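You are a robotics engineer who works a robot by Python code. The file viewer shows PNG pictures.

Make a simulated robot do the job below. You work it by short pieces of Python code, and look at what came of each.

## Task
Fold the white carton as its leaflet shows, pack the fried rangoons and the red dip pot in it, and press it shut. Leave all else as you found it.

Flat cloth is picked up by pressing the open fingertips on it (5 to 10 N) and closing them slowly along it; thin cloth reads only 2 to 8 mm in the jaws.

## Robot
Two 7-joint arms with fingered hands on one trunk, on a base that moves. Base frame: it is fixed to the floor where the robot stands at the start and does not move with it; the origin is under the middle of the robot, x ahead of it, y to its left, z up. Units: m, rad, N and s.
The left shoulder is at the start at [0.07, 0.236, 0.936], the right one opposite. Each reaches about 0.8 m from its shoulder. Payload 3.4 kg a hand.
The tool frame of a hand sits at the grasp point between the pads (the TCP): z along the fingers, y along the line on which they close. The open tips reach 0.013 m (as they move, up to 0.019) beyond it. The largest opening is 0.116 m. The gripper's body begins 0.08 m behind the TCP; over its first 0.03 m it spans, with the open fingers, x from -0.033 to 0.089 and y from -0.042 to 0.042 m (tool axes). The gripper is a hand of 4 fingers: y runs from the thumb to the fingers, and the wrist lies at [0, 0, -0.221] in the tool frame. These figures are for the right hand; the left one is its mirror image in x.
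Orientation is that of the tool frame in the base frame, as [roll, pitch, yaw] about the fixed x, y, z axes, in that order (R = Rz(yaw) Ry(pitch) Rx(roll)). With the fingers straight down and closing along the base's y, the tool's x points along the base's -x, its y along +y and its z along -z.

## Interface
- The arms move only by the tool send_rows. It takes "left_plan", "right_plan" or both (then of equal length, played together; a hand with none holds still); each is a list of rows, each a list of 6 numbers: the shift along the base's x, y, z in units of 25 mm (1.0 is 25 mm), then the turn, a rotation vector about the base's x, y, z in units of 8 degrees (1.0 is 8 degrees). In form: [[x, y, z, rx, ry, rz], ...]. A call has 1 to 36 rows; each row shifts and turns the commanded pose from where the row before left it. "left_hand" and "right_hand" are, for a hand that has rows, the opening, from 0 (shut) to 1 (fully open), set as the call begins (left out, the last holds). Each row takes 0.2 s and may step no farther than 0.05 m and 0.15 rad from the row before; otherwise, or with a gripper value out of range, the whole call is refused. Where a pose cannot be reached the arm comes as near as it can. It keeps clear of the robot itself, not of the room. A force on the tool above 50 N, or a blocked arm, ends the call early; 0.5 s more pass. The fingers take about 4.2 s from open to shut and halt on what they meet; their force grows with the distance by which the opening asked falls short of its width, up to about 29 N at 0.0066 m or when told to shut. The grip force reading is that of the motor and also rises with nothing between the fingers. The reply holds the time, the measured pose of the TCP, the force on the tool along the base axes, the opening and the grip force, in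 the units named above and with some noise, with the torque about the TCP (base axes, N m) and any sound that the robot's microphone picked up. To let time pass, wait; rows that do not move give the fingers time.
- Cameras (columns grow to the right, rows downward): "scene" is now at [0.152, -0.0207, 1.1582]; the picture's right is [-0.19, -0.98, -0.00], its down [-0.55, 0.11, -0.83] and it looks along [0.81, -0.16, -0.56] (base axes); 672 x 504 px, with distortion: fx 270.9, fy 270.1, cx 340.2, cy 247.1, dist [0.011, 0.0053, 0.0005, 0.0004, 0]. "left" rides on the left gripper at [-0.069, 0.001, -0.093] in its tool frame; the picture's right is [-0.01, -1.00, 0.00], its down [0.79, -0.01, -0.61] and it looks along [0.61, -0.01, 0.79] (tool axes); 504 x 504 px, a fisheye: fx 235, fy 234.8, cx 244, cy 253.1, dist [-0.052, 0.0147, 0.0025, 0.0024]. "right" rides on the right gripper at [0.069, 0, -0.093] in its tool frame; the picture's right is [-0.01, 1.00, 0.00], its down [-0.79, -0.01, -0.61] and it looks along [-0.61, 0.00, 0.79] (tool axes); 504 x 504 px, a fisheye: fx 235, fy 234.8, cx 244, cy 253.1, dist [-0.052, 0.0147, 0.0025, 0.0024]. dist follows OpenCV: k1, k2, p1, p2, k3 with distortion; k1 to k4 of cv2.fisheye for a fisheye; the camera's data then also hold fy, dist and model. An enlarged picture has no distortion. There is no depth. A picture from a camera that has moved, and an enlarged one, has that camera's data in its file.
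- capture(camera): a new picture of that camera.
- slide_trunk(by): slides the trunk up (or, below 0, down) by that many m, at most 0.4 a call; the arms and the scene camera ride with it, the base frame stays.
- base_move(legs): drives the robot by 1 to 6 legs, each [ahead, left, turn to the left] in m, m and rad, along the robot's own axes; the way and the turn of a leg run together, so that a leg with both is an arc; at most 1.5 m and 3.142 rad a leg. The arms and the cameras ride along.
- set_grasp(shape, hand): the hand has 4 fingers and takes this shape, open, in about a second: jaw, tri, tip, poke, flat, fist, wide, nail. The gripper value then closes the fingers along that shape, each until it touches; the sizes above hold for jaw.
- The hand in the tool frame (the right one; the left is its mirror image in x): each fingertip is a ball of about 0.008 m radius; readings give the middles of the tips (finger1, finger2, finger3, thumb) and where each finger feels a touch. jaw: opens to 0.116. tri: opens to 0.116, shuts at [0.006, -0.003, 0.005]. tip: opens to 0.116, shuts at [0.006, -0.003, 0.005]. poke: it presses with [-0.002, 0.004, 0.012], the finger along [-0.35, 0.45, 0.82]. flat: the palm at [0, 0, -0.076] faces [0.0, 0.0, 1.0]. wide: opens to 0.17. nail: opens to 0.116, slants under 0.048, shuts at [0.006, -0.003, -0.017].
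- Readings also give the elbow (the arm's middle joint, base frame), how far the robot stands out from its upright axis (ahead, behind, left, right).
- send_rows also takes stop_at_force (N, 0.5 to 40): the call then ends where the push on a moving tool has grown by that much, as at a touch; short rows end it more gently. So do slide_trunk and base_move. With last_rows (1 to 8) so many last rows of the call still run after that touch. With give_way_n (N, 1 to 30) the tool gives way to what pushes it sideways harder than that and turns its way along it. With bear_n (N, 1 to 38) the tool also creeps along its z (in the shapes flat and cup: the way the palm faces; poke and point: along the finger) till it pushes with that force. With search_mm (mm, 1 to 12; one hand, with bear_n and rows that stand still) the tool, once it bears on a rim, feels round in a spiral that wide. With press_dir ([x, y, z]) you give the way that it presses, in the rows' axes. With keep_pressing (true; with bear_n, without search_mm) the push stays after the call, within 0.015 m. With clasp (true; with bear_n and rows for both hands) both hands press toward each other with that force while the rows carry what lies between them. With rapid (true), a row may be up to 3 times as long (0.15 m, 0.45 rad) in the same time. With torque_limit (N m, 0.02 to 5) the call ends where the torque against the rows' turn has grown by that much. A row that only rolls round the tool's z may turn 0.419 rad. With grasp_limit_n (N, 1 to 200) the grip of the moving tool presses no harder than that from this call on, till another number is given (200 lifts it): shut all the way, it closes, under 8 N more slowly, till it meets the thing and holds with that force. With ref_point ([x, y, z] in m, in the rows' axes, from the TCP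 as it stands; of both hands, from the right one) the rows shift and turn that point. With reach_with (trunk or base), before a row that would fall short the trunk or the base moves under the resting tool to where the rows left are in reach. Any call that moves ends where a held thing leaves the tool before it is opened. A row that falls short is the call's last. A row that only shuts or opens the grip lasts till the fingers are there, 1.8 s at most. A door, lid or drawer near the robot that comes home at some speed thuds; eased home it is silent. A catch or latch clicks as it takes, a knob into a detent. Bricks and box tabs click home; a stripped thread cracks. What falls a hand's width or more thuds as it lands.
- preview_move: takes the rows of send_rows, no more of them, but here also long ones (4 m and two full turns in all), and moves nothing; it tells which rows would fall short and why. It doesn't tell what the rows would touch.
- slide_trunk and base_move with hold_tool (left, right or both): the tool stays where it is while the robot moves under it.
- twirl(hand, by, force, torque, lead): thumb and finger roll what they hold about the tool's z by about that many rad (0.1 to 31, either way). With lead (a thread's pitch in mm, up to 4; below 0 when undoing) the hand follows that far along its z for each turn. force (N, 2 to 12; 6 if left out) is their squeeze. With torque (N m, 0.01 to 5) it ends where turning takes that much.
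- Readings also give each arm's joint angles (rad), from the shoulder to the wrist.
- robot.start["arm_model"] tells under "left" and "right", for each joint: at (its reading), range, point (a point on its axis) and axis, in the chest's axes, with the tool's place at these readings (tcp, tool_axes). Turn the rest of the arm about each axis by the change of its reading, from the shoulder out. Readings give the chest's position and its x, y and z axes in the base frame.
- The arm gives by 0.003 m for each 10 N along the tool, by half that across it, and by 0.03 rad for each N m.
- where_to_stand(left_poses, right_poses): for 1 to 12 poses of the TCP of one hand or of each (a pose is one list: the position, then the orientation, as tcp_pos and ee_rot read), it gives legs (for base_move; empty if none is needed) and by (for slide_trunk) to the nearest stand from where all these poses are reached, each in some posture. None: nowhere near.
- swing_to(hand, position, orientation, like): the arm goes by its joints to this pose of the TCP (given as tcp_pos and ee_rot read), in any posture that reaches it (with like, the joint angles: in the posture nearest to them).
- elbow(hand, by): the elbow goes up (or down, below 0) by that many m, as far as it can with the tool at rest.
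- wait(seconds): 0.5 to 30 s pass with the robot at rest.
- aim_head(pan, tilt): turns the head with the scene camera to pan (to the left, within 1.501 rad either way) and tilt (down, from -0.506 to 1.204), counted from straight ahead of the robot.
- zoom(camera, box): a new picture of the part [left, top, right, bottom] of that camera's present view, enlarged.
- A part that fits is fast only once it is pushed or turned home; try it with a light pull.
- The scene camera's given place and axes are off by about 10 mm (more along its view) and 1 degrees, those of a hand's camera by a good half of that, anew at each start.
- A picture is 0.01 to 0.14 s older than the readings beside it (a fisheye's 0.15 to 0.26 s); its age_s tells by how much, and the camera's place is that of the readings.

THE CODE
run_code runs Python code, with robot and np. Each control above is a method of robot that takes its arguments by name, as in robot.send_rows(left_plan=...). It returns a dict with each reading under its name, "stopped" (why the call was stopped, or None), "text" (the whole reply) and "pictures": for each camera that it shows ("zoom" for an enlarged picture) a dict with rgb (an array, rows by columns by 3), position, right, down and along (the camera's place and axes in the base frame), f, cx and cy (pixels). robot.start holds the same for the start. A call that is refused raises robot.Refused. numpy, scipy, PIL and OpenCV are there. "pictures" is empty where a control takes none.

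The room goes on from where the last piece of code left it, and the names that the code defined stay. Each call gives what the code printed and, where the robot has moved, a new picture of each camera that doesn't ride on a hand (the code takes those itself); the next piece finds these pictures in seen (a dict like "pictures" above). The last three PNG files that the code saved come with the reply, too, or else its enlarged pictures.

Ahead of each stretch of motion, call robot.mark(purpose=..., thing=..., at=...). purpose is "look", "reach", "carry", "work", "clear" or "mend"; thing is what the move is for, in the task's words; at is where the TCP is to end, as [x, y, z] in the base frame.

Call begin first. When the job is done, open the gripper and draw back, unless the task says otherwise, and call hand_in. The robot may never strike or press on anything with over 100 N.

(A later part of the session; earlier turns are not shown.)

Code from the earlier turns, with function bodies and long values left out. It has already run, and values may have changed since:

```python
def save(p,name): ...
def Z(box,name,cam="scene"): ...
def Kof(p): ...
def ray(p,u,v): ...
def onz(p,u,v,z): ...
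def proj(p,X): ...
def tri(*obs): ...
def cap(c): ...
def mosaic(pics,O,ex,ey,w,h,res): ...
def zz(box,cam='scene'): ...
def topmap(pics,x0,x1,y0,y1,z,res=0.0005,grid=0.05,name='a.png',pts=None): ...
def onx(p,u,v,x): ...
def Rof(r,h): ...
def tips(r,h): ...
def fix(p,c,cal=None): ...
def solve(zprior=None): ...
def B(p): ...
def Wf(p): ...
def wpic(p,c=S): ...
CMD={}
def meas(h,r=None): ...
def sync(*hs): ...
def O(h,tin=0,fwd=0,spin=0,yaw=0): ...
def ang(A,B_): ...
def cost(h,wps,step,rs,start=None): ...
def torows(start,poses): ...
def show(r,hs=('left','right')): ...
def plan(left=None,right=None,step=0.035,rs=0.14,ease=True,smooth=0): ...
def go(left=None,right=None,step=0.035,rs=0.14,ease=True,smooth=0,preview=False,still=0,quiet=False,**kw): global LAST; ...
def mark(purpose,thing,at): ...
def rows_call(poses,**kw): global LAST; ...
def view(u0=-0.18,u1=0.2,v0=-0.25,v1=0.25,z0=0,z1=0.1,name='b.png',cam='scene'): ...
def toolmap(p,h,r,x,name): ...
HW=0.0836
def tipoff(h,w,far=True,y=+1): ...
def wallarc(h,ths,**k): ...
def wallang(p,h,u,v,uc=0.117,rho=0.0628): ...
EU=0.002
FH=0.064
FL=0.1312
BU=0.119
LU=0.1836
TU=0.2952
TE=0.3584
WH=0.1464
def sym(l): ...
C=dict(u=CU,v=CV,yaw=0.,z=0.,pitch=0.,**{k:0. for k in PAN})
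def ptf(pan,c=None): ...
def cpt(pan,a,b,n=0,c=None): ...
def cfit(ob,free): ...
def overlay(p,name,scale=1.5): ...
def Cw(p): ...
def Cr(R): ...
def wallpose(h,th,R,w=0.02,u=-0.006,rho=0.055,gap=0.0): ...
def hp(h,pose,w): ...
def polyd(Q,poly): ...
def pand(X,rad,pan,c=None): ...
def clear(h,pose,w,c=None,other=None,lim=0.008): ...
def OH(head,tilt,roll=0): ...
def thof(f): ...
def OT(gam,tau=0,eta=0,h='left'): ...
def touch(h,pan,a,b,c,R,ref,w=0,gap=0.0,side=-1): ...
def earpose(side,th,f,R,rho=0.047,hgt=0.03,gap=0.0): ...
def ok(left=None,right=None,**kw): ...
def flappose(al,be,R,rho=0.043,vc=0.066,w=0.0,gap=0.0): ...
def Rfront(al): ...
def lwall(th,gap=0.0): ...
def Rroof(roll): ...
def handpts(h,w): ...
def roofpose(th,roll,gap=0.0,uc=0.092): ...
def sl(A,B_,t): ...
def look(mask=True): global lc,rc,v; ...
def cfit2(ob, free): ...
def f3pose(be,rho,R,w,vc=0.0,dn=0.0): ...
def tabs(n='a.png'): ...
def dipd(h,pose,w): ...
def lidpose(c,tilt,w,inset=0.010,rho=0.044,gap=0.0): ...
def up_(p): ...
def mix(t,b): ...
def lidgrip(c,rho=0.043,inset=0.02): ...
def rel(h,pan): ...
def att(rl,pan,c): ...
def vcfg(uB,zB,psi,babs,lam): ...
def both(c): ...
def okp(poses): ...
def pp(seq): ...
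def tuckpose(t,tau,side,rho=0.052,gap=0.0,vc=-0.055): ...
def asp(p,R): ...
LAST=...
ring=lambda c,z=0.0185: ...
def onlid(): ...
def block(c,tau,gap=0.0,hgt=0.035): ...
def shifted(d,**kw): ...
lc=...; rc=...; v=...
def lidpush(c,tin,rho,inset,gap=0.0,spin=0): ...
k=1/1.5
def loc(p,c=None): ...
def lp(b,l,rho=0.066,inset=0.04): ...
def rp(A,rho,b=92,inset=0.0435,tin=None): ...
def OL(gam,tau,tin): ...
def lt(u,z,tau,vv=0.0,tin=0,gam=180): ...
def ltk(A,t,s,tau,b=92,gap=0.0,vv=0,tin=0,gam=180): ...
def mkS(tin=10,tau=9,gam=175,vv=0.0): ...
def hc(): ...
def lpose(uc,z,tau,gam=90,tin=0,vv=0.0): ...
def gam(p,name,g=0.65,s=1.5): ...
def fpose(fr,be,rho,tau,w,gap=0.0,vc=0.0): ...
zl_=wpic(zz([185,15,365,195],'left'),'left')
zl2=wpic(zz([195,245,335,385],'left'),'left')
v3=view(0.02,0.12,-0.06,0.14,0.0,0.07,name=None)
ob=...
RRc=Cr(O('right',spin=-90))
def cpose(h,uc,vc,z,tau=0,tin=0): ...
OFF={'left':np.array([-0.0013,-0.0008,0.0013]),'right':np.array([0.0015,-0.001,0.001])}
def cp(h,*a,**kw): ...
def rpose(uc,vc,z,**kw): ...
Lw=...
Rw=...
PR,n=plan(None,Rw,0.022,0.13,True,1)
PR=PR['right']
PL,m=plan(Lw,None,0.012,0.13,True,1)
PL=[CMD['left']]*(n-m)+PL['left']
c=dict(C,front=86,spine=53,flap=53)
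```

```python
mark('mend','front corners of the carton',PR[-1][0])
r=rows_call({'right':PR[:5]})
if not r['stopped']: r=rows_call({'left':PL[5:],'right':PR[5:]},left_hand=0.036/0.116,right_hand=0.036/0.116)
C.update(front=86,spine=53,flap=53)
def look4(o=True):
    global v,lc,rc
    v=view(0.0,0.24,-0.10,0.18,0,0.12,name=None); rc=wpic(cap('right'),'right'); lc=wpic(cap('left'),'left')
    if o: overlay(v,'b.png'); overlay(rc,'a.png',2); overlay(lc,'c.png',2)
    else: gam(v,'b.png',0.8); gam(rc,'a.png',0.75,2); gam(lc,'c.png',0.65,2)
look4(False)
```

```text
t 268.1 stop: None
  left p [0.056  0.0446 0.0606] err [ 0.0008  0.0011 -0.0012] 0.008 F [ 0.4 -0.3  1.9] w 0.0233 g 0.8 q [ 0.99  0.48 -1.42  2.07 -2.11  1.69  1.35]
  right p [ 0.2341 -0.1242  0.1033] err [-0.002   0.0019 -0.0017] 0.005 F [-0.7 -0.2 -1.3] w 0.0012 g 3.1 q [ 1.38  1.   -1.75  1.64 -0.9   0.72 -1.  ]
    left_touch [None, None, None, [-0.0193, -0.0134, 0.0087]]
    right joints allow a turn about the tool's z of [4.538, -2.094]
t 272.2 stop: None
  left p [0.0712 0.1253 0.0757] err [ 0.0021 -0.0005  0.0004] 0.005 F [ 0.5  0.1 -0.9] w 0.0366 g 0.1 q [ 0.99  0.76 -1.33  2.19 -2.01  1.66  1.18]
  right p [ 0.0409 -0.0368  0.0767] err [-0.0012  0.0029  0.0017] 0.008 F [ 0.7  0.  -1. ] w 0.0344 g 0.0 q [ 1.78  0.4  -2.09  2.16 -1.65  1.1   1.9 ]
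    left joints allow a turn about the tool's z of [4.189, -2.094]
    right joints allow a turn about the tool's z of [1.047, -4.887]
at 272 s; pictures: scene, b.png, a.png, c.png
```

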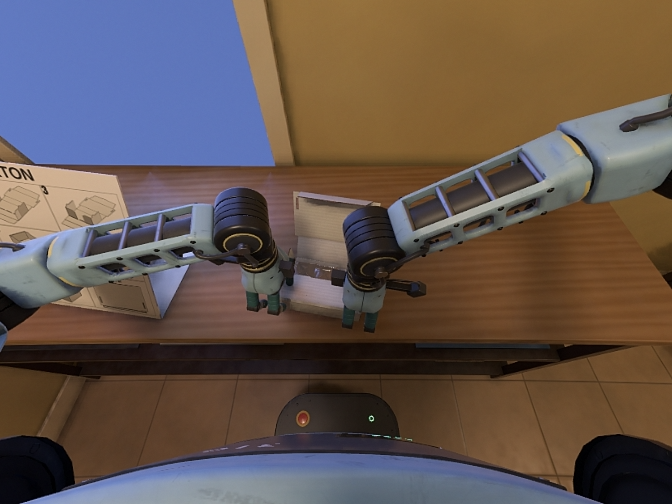

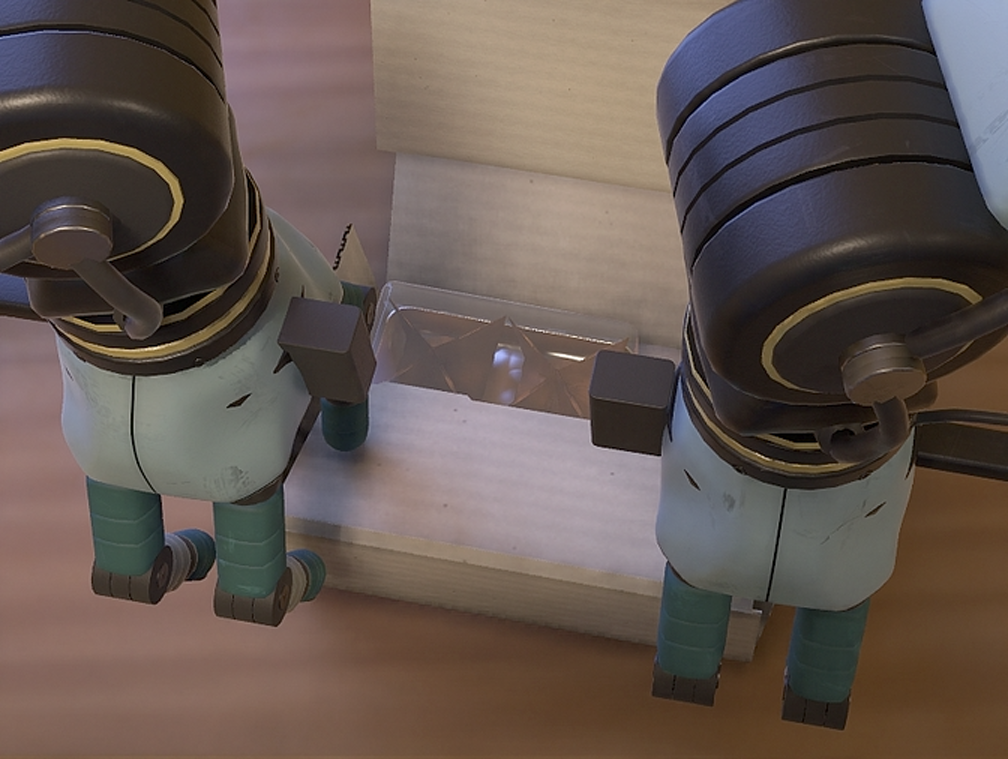

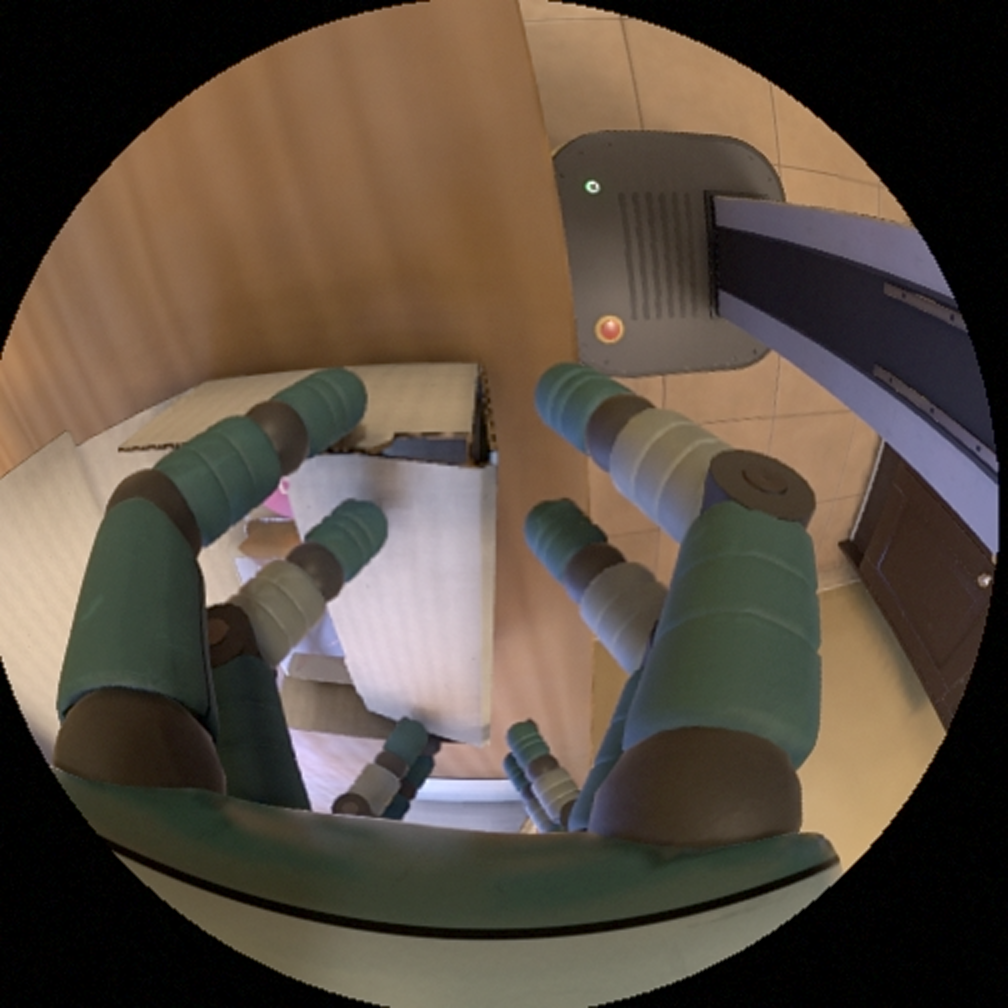

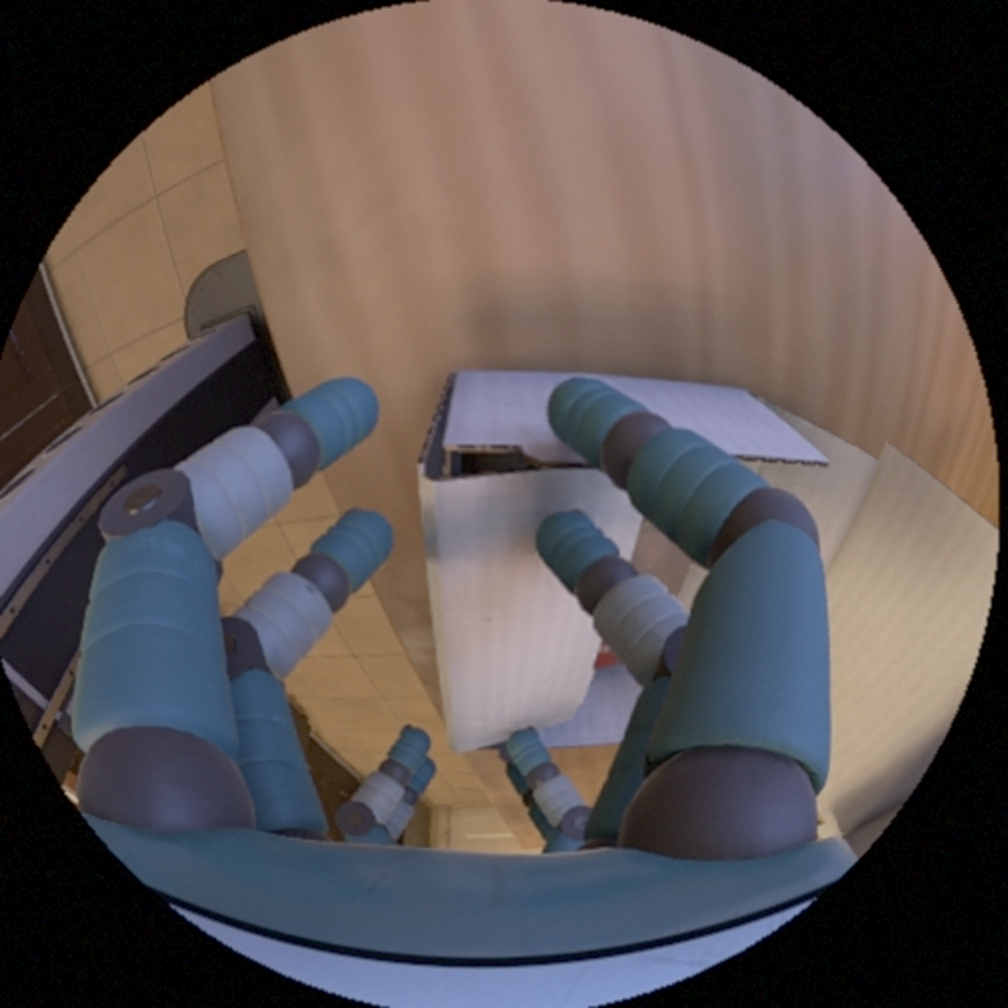

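```python
obR=[(rc,'wR',EU,-HW,477/2,363/2),(rc,'wR',EU,-WH,471/2,436/2),(rc,'wR',0.117,-WH,119/2,450/2),(rc,'wR',0.117,-HW,202/2,383/2),(rc,'front',-FH,-.0846,495/2,452/2),(rc,'flap',-FL,.0785,367/2,710/2),(rc,'lid',LU,-.0916,70/2,432/2)]
obL=[(lc,'wL',EU,HW,457/2,371/2),(lc,'wL',EU,WH,446/2,448/2),(lc,'wL',0.117,WH,829/2,463/2),(lc,'wL',0.117,HW,748/2,390/2),(lc,'front',-FH,.0846,420/2,463/2),(lc,'flap',-FL,-.0785,572/2,719/2),(lc,'lid',LU,.0916,888/2,443/2)]
obS=[(v,'front',0,-.0846,752*k,661*k),(v,'front',-FH,-.0846,762*k,616*k),(v,'wL',0.117,WH,350*k,224*k),(v,'lid',LU,.0916,377*k,149*k)]
cfit2(obR+obL+obS,['u','v','yaw','front','flap','wR','wL','back']); Cs=dict(C)
for h,o,wl_ in (('right',obR,'wR'),('left',obL,'wL')):
    print(h,'TCP',np.round(loc(meas(h)[0]),4)); cfit2(o,['u','v','z',wl_]); print('   own view',np.round(loc(meas(h)[0]),4),clear(h,meas(h),0.035)); C.update(Cs)
```

```text
{'u': 0.0487, 'v': 0.0459, 'yaw': -10.3879, 'front': 85.7728, 'flap': 54.368, 'wR': 86.5603, 'wL': 86.2658, 'back': 49.4975} res [-1.6  0.9 -2.5 -0.4  1.6  0.1  3.4 -0.2 -1.1 -2.5  0.6 -1.4  0.6 -1.3  1.6  1.   1.7  0.5  0.7  0.2 -2.6  0.3  1.  -0.2  1.7  0.9 -0.  -0.9 -1.
  1.8 -1.3  2.3 -0.7  1.1 -1.3  0.2]
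right TCP [ 0.0072 -0.0827  0.0767]
{'u': 0.0478, 'v': 0.0453, 'z': 0.0027, 'wR': 86.0109} res [-0.6  1.2 -1.1 -0.2 -0.5  0.5  2.4  0.2  0.7 -1.   0.9  0.5 -1.2 -0.4]
   own view [ 0.0081 -0.082   0.074 ] {'wR': (3.0, 23), 'front': (4.1, 44), 'spine': (4.1, 44), 'flap': (0.7, 66)}
left TCP [0.0078 0.0822 0.0757]
{'u': 0.0482, 'v': 0.0464, 'z': 0.0006, 'wL': 86.2013} res [ 0.7  0.8  0.3  0.2  0.8 -0.  -2.7 -0.  -0.5 -0.3  1.3  1.2  0.2 -1.1]
   own view [0.0084 0.0818 0.0751] {'wL': (3.4, 23), 'eL': (7.4, 44), 'front': (4.0, 44), 'spine': (4.0, 44), 'flap': (1.9, 66)}
at 272 s; pictures: none, as the robot has not moved
```

```python
C.update(u=0.0482)
for h in OFF: OFF[h]=CMD[h][0]-meas(h)[0]
print(OFF)
def vsq(h,uc,z,w,th=90):
    c=dict(C,wL=th,wR=th); lo,hi=0.068,0.09
    for _ in range(14):
        m=(lo+hi)/2; X,rad=hp(h,cpose(h,uc,m,z),w)
        if pand(X[:44],rad[:44],'wL' if h=='left' else 'wR',c).min()>0: hi=m
        else: lo=m
    return hi
def cq(h,uc,z,w,th=90): return cp(h,uc,vsq(h,uc,z,w,th),z)
KK=[(0.0085,0.072,0.036,87),(0.009,0.069,0.036,89.7),(0.0095,0.06,0.036,90),(0.0095,0.046,0.036,90)]
print([round(vsq('left',*a),4) for a in KK])
Lw=[cq('left',*a) for a in KK]; Rw=[cq('right',*a) for a in KK]
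mark('mend','inner front flap and side walls of the carton',Lw[-1][0])
r=go(Lw,Rw,step=0.0035,stop_at_force=8)
C.update(wL=90,wR=90,spine=70,flap=70)
print(r['left_fingertips'],r['right_fingertips']); look4(False)
```

```text
{'left': array([-0.0021,  0.0005, -0.0004]), 'right': array([ 0.0012, -0.0029, -0.0017])}
[0.0777, 0.0745, 0.0747, 0.0753]
t 274.9 stop: None
  left p [0.0702 0.1186 0.0468] err [ 0.0012 -0.      0.0012] 0.008 F [ 0.1 -0.1  0.8] w 0.0359 g 0.1 q [ 0.95  0.73 -1.38  2.13 -2.08  1.61  1.16]
  right p [ 0.0442 -0.0309  0.0454] err [-0.001   0.0019  0.0011] 0.005 F [-1.2  0.   0. ] w 0.0344 g 0.0 q [ 1.71  0.35 -2.13  2.09 -1.71  1.06  1.92]
    left_touch [None, None, [0.0189, -0.02, 0.0092], None]
    left joints allow a turn about the tool's z of [4.363, -2.094]
    right joints allow a turn about the tool's z of [1.047, -4.887]
[[-0.0197, 0.0259, 0.0046], [0.0193, 0.0266, 0.0051], [0.0185, -0.0261, 0.005], [-0.0176, -0.0262, 0.0052]] [[0.0188, 0.0256, 0.0048], [-0.0187, 0.0259, 0.005], [-0.0191, -0.0266, 0.0045], [0.0179, -0.0262, 0.0056]]
at 275 s; pictures: scene, b.png, a.png, c.png
```

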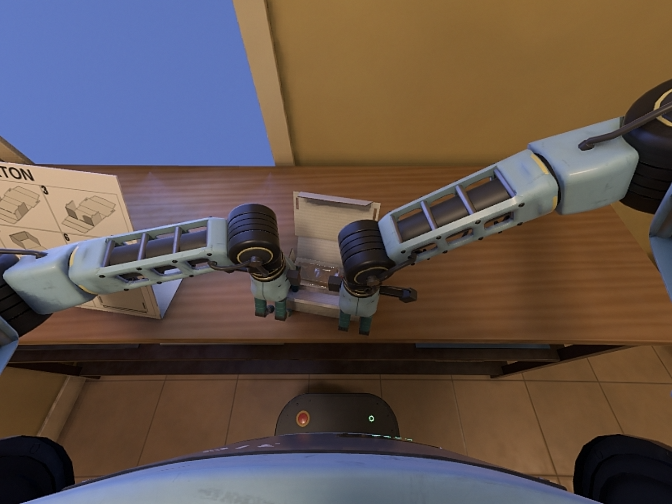

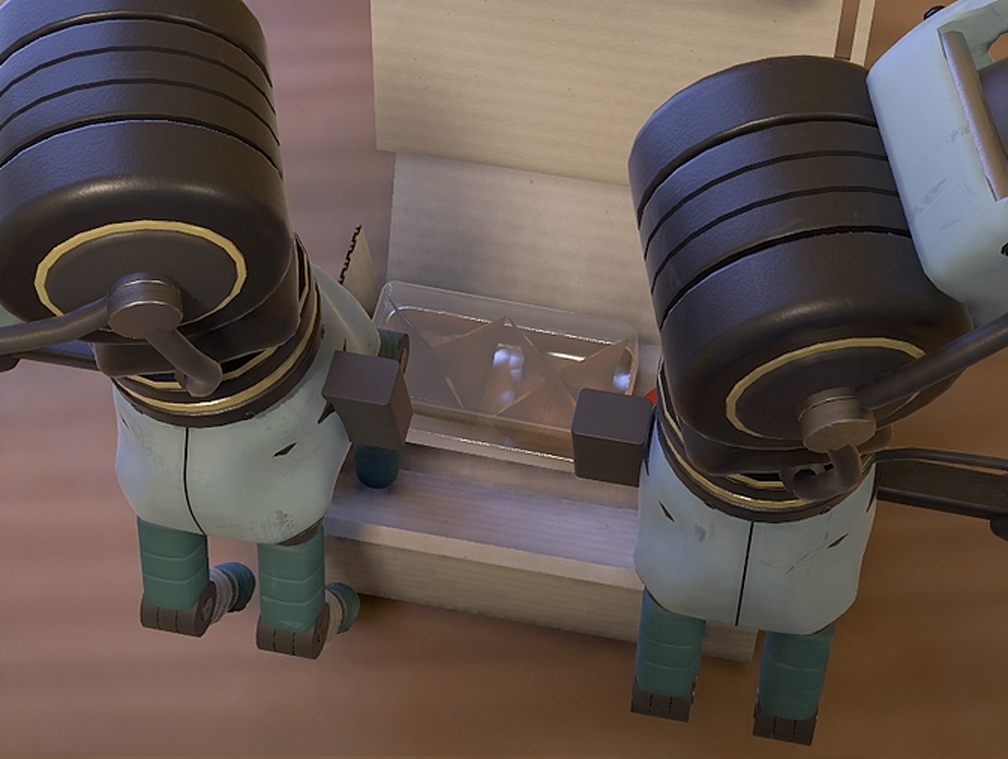

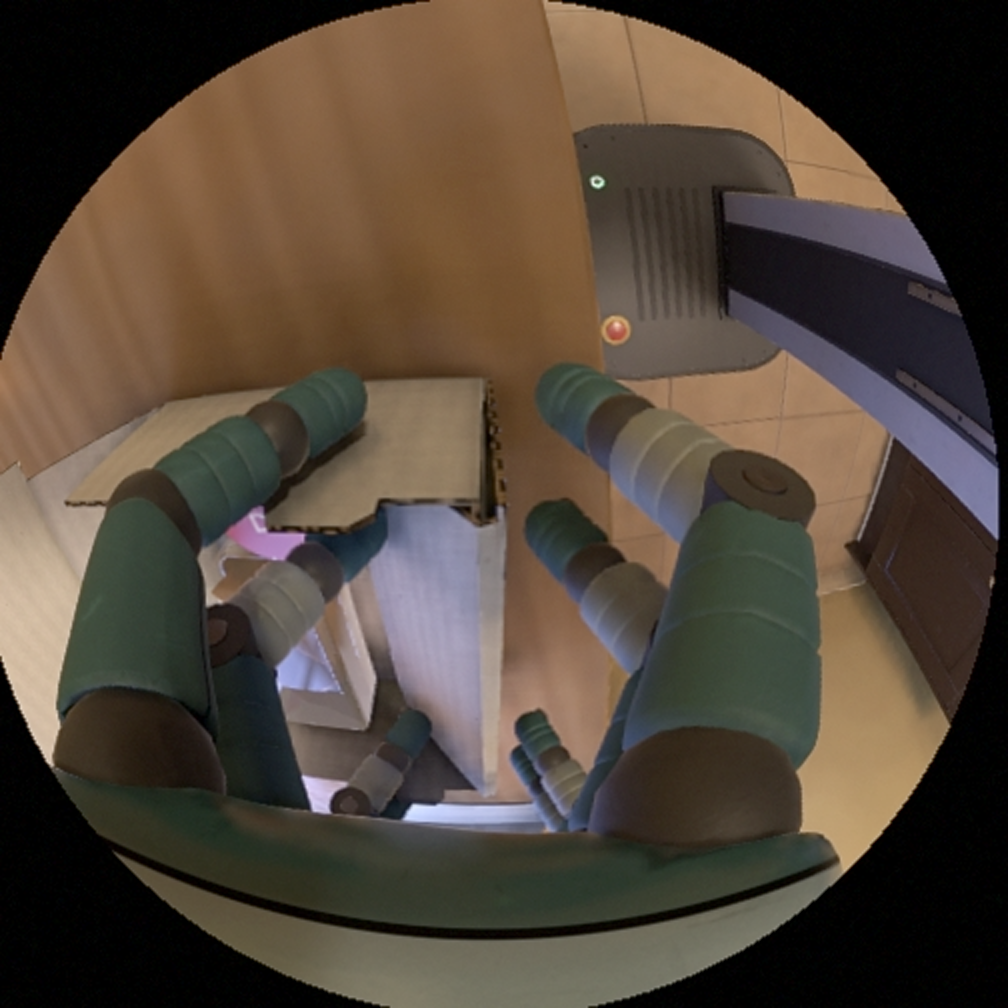

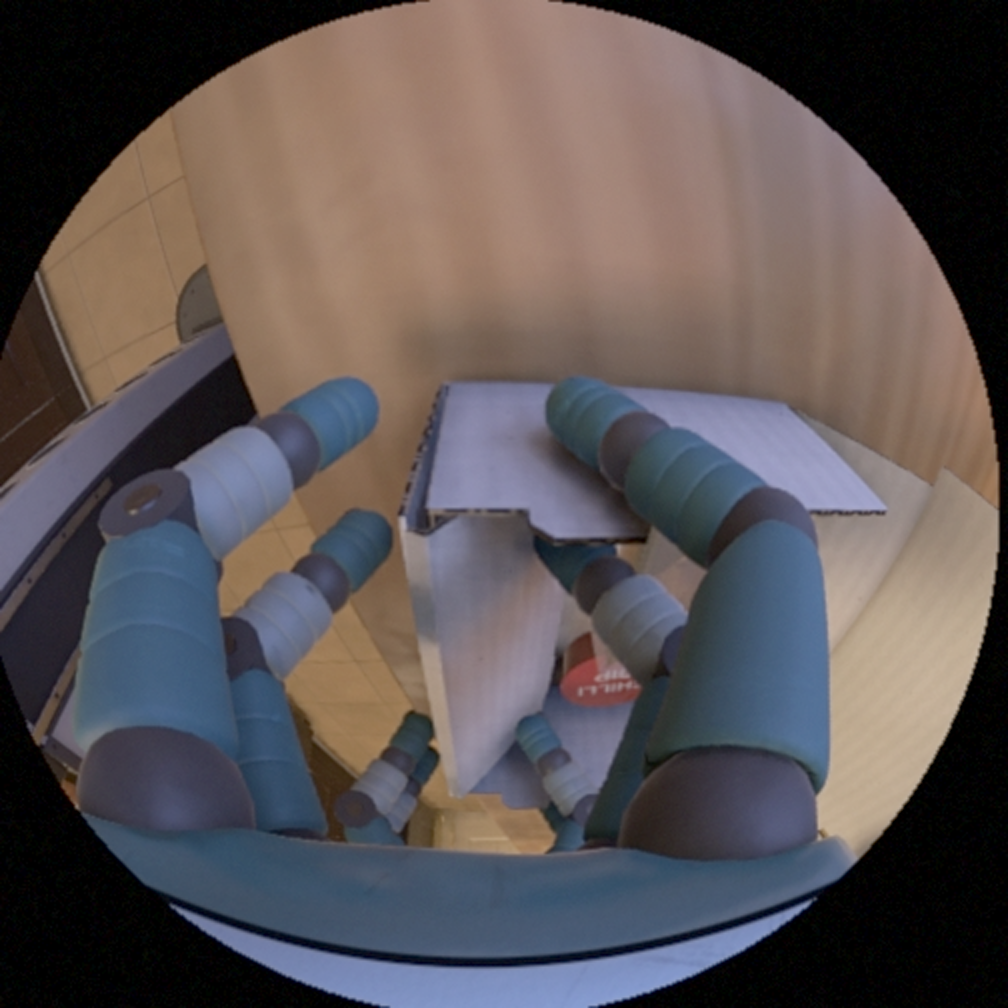

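```python
obR=[(rc,'wR',EU,-HW,486/2,378/2),(rc,'wR',EU,-WH,482/2,504/2),(rc,'wR',0.117,-WH,66/2,502/2),(rc,'wR',0.117,-HW,164/2,403/2),(rc,'front',-FH,-.0846,504/2,505/2)]
obL=[(lc,'wL',EU,HW,450/2,381/2),(lc,'wL',EU,WH,428/2,512/2),(lc,'wL',0.117,WH,887/2,512/2),(lc,'wL',0.117,HW,786/2,404/2),(lc,'front',-FH,.0846,401/2,515/2)]
Cs=dict(C)
for h,o,wl_ in (('right',obR,'wR'),('left',obL,'wL')):
    print(h,'TCP',np.round(loc(meas(h)[0]),4)); cfit2(o,['u','v','z',wl_,'front']); print('   own view',np.round(loc(meas(h)[0]),4),clear(h,meas(h),0.035)); C.update(Cs)
for a in [(0.0075,0.037,0.024),(0.006,0.026,0.018),(0.003,0.024,0.006),(0.003,0.024,0.0)]: print(a,round(vsq('left',*a),4))
def corners():
    global zr_,zl_
    zr_=wpic(zz([195,180,295,300],'right'),'right'); zl_=wpic(zz([175,180,275,300],'left'),'left'); gam(zr_,'a.png',0.65,2); gam(zl_,'c.png',0.6,2)
corners()
```

```text
right TCP [ 0.0099 -0.0762  0.0454]
{'u': 0.0474, 'v': 0.0454, 'z': 0.0022, 'wR': 89.6355, 'front': 88.2378} res [-0.6  0.2 -0.  -0.4 -1.6  1.4  2.6 -0.5 -0.  -0.3]
   own view [ 0.0105 -0.0757  0.0432] {'wR': (0.0, 31), 'eR': (5.2, 44), 'front': (4.3, 44), 'flap': (-3.2, 66)}
left TCP [0.0085 0.0755 0.0468]
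{'u': 0.0486, 'v': 0.0474, 'z': 0.0003, 'wL': 89.868, 'front': 87.4454} res [-0.2  1.1  0.3  0.8  1.3 -0.5 -1.7 -0.7  0.  -0.7]
   own view [0.0084 0.0739 0.0465] {'wL': (-1.7, 31), 'eL': (6.5, 44), 'front': (5.9, 44), 'flap': (-2.6, 66)}
(0.0075, 0.037, 0.024) 0.076
(0.006, 0.026, 0.018) 0.0767
(0.003, 0.024, 0.006) 0.0769
(0.003, 0.024, 0.0) 0.0769
at 275 s; pictures: a.png, c.png
```

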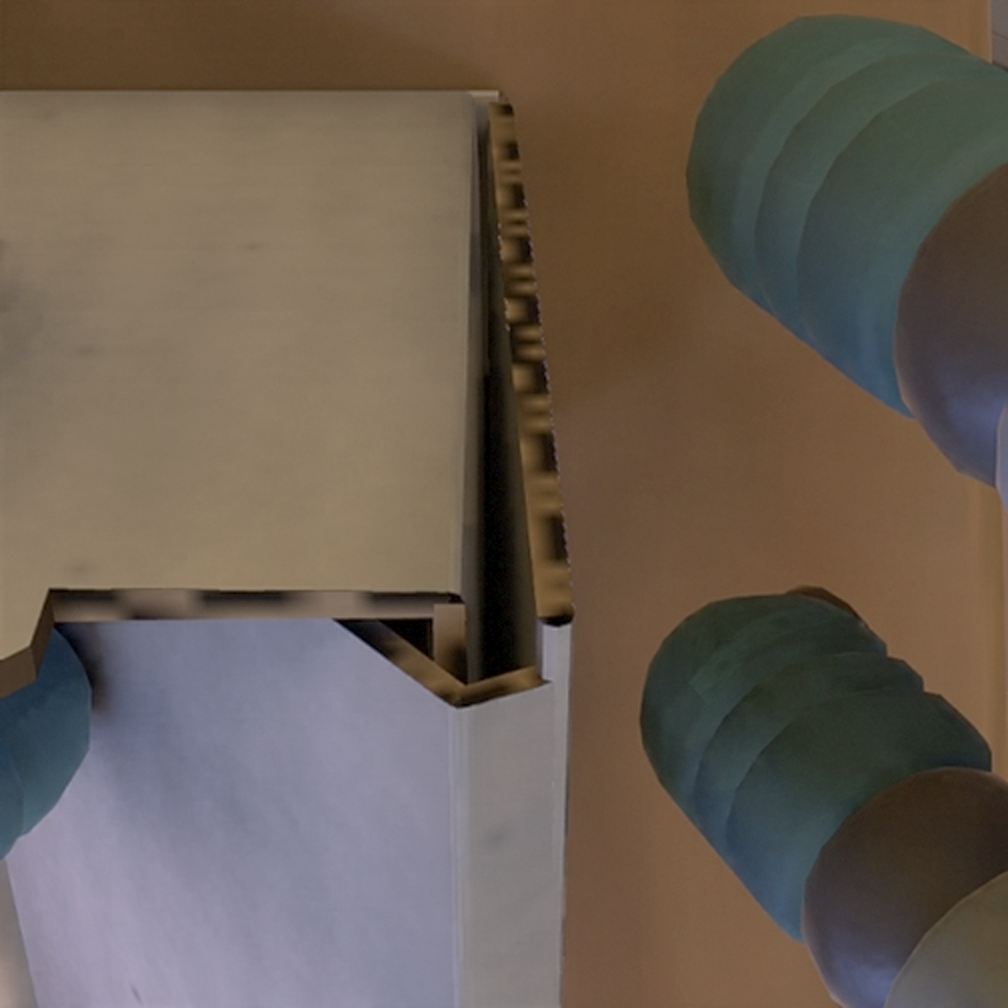

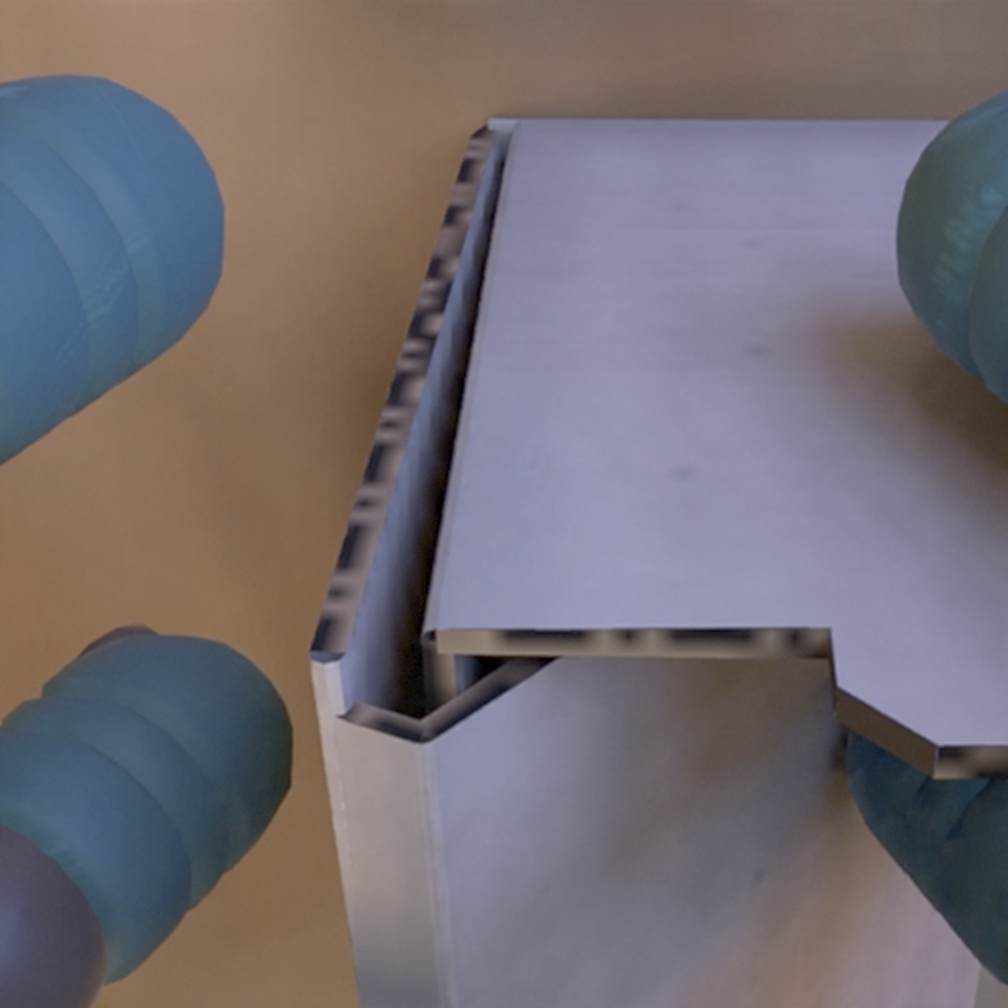

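```python
KK=[(0.008,0.0753,0.038),(0.007,0.0757,0.026)]
Lw=[cp('left',*a) for a in KK]; Rw=[cp('right',a[0]-0.001,a[1]-0.0005,a[2]+0.0015) for a in KK]
mark('mend','inner front flap of the carton',Lw[-1][0])
r=go(Lw,Rw,step=0.004,stop_at_force=9,left_hand=0.02/0.116,right_hand=0.02/0.116)
print(r['left_fingertips'],r['right_fingertips']); look4(False); corners()
```

```text
t 276.9 stop: None
  left p [0.0687 0.1193 0.0259] err [ 0.002  -0.0002  0.0003] 0.007 F [0.3 0.1 1. ] w 0.0183 g 0.0 q [ 0.92  0.73 -1.41  2.1  -2.13  1.57  1.15]
  right p [ 0.0404 -0.0308  0.0246] err [-0.0013  0.0013 -0.0012] 0.003 F [ 0.1 -0.1 -0.5] w 0.0177 g 0.8 q [ 1.67  0.33 -2.16  2.06 -1.77  1.04  1.94]
    left_touch [None, None, None, [-0.0087, -0.0431, -0.0381]]
    right_touch [None, None, [-0.0188, -0.0086, 0.0049], None]
    left joints allow a turn about the tool's z of [4.363, -2.269]
    right joints allow a turn about the tool's z of [1.047, -4.887]
[[-0.0198, 0.0171, 0.0049], [0.0195, 0.0183, 0.005], [0.0194, -0.0189, 0.0052], [-0.0178, -0.0178, 0.0053]] [[0.019, 0.0151, 0.0043], [-0.0186, 0.0131, 0.0039], [-0.0201, -0.0156, 0.0038], [0.0176, -0.0145, 0.0037]]
at 277 s; pictures: scene, b.png, a.png, c.png
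```

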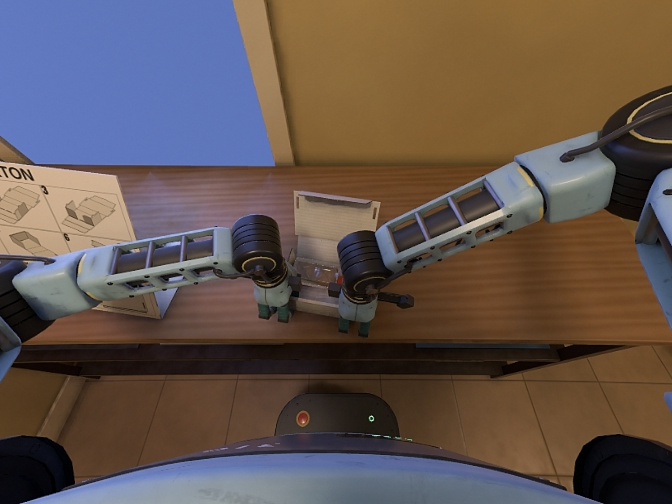

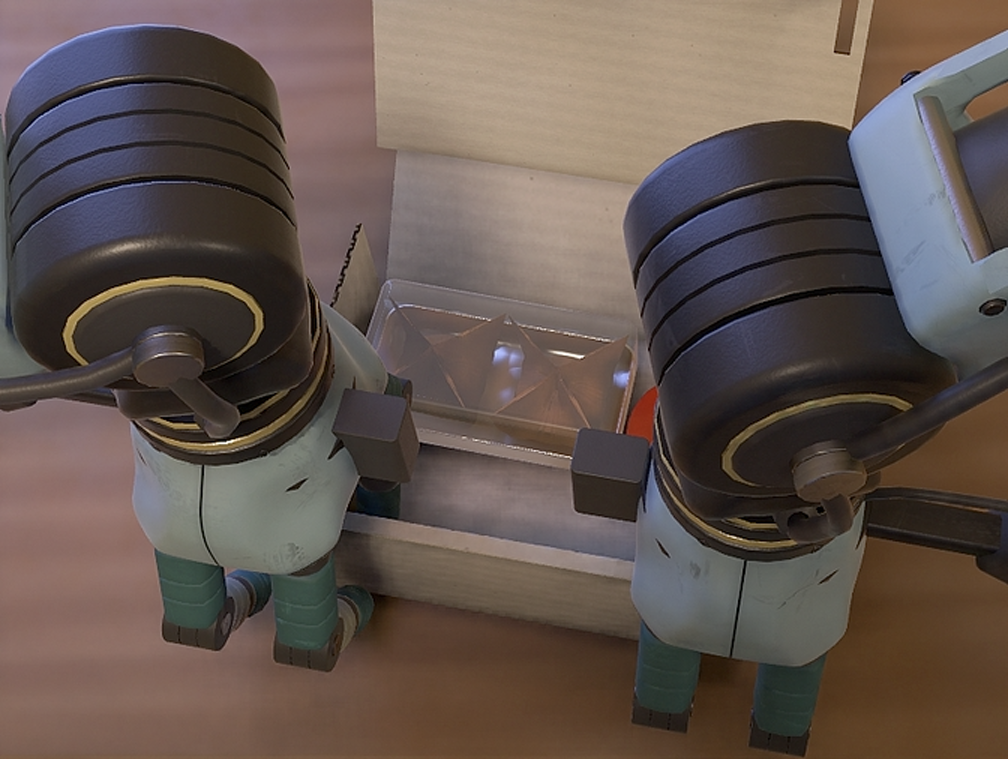

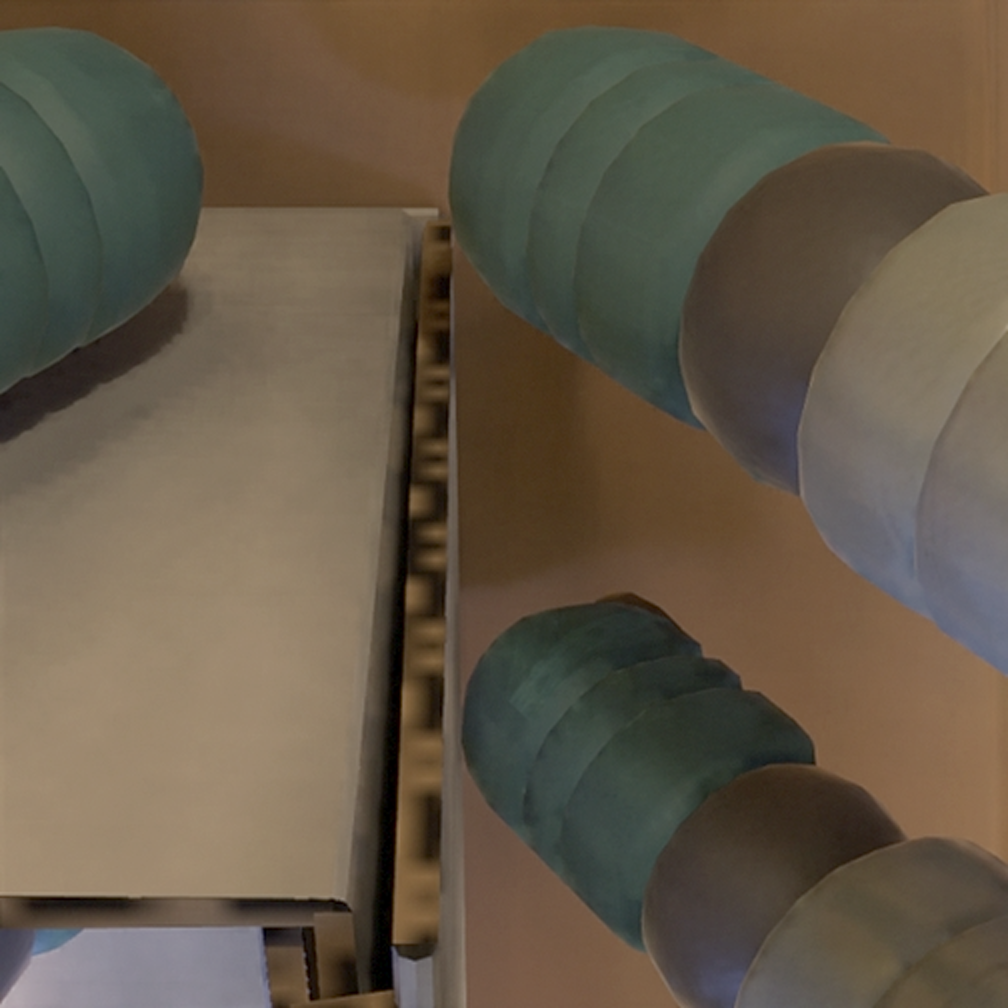

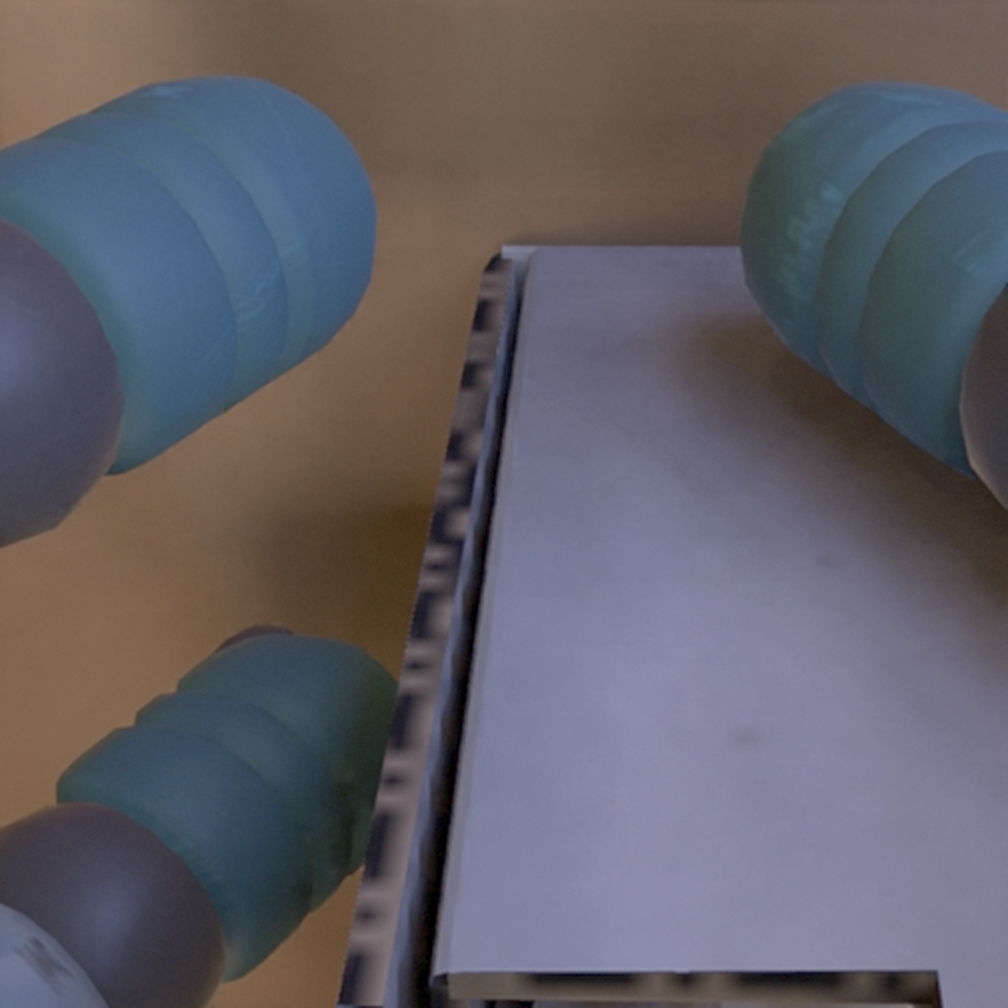

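```python
du=ptf('floor')[0][:,0]; dv=ptf('floor')[0][:,1]
def mv(h,a=0,b=0,z=0): return CMD[h][0]+a*du+b*dv+[0,0,z],CMD[h][1]
mark('work','tabs of the inner front flap',mv('left',-0.0045)[0])
r=go([mv('left',-0.0045,0,-0.001)],[mv('right',-0.003)],step=0.0015,ease=False,still=5,left_hand=0,right_hand=0,grasp_limit_n=28)
print(r['left_fingertips'],r['right_fingertips']); print(r['text'][-300:]); look4(False)
def corners():
    global zr_,zl_
    zr_=wpic(zz([150,265,310,425],'right'),'right'); zl_=wpic(zz([150,275,310,435],'left'),'left'); gam(zr_,'a.png',0.65,2); gam(zl_,'c.png',0.6,2)
corners()
```

```text
t 279.4 stop: None
  left p [0.0641 0.12   0.0237] err [ 0.0019 -0.0003 -0.0009] 0.007 F [ 0.8 -0.1  0.1] w 0.0 g 12.8 q [ 0.91  0.74 -1.42  2.12 -2.14  1.57  1.16]
  right p [ 0.0374 -0.0298  0.025 ] err [-0.0014  0.0017 -0.0008] 0.003 F [ 0.8  0.1 -0.2] w 0.01 g 23.6 q [ 1.66  0.32 -2.16  2.07 -1.78  1.04  1.95]
    left_mean force [0.12, 0.23, 0.57]
    left_touch [None, [0.0179, 0.003, 0.0052], [0.0198, -0.0025, 0.0049], [-0.0084, -0.0345, -0.0427]]
    right_mean force [0.0, -0.05, -0.04]
    right_touch [None, [-0.0193, 0.0032, 0.0021], [-0.019, -0.004, 0.002], None]
    left joints allow a turn about the tool's z of [4.363, -2.269]
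    right joints allow a turn about the tool's z of [1.047, -4.887]
[[-0.0189, 0.0076, 0.0044], [0.0195, 0.0083, 0.0048], [0.0189, -0.0078, 0.005], [-0.0177, -0.0039, 0.0025]] [[0.019, 0.0034, 0.0014], [-0.0195, 0.0087, 0.0023], [-0.019, -0.0087, 0.0023], [0.0181, -0.0063, 0.0009]]
.047, -4.887]
trunk travel left (down, up): [-0.724, 0.216]
robot x, y, heading: [0.2082, -0.2918, 0.104]
stands out: [0.397, 0.263, 0.464, 0.367]
chest position: [0.2115, -0.2897, 1.2159]
chest axes: [[0.995, 0.1, -0.0025], [-0.1, 0.995, -0.0004], [0.0025, 0.0007, 1.0]]
head pan, tilt: [0.0, 0.998]
at 279 s; pictures: scene, b.png, a.png, c.png
```

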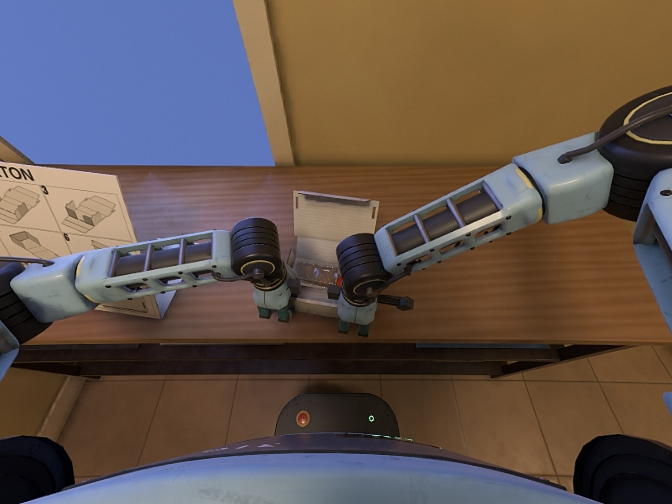

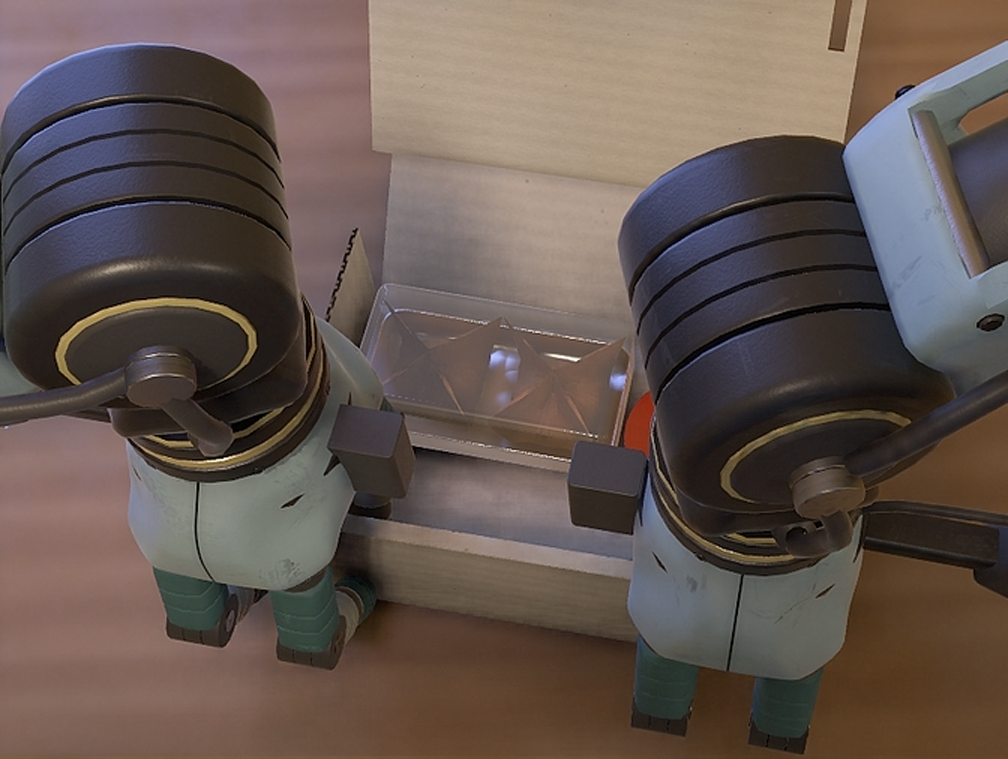

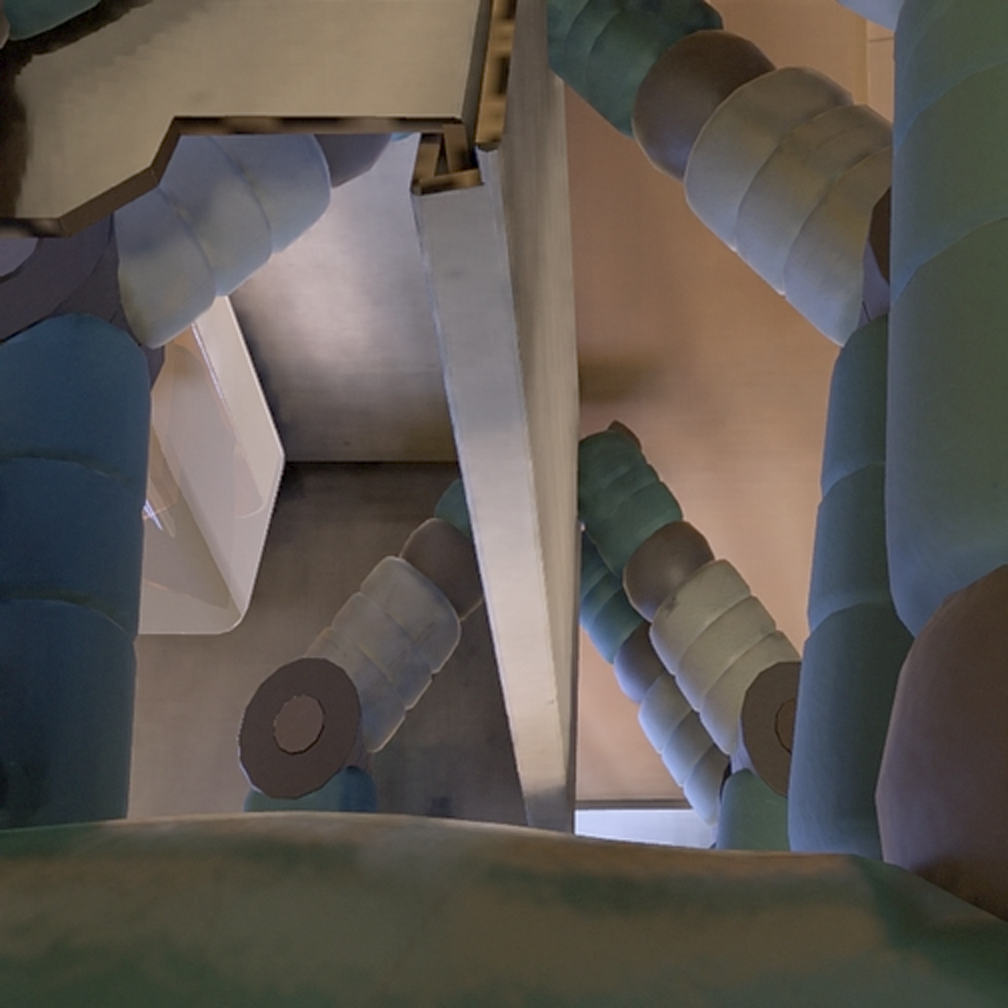

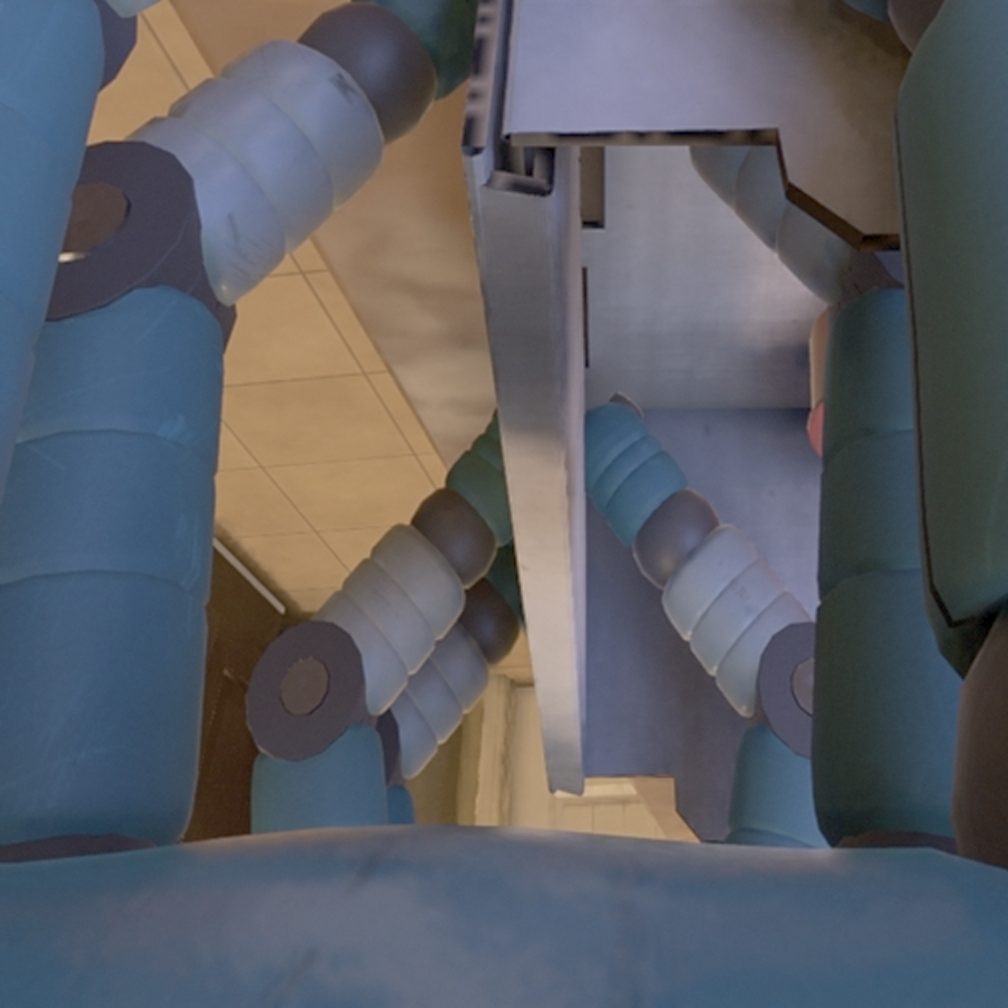

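```python
za_=wpic(zz([215,290,275,350],'left'),'left'); gam(za_,'a.png',0.6,2)
zb_=wpic(zz([195,265,255,325],'right'),'right'); gam(zb_,'c.png',0.6,2)
```

```text
at 279 s; pictures: a.png, c.png
```

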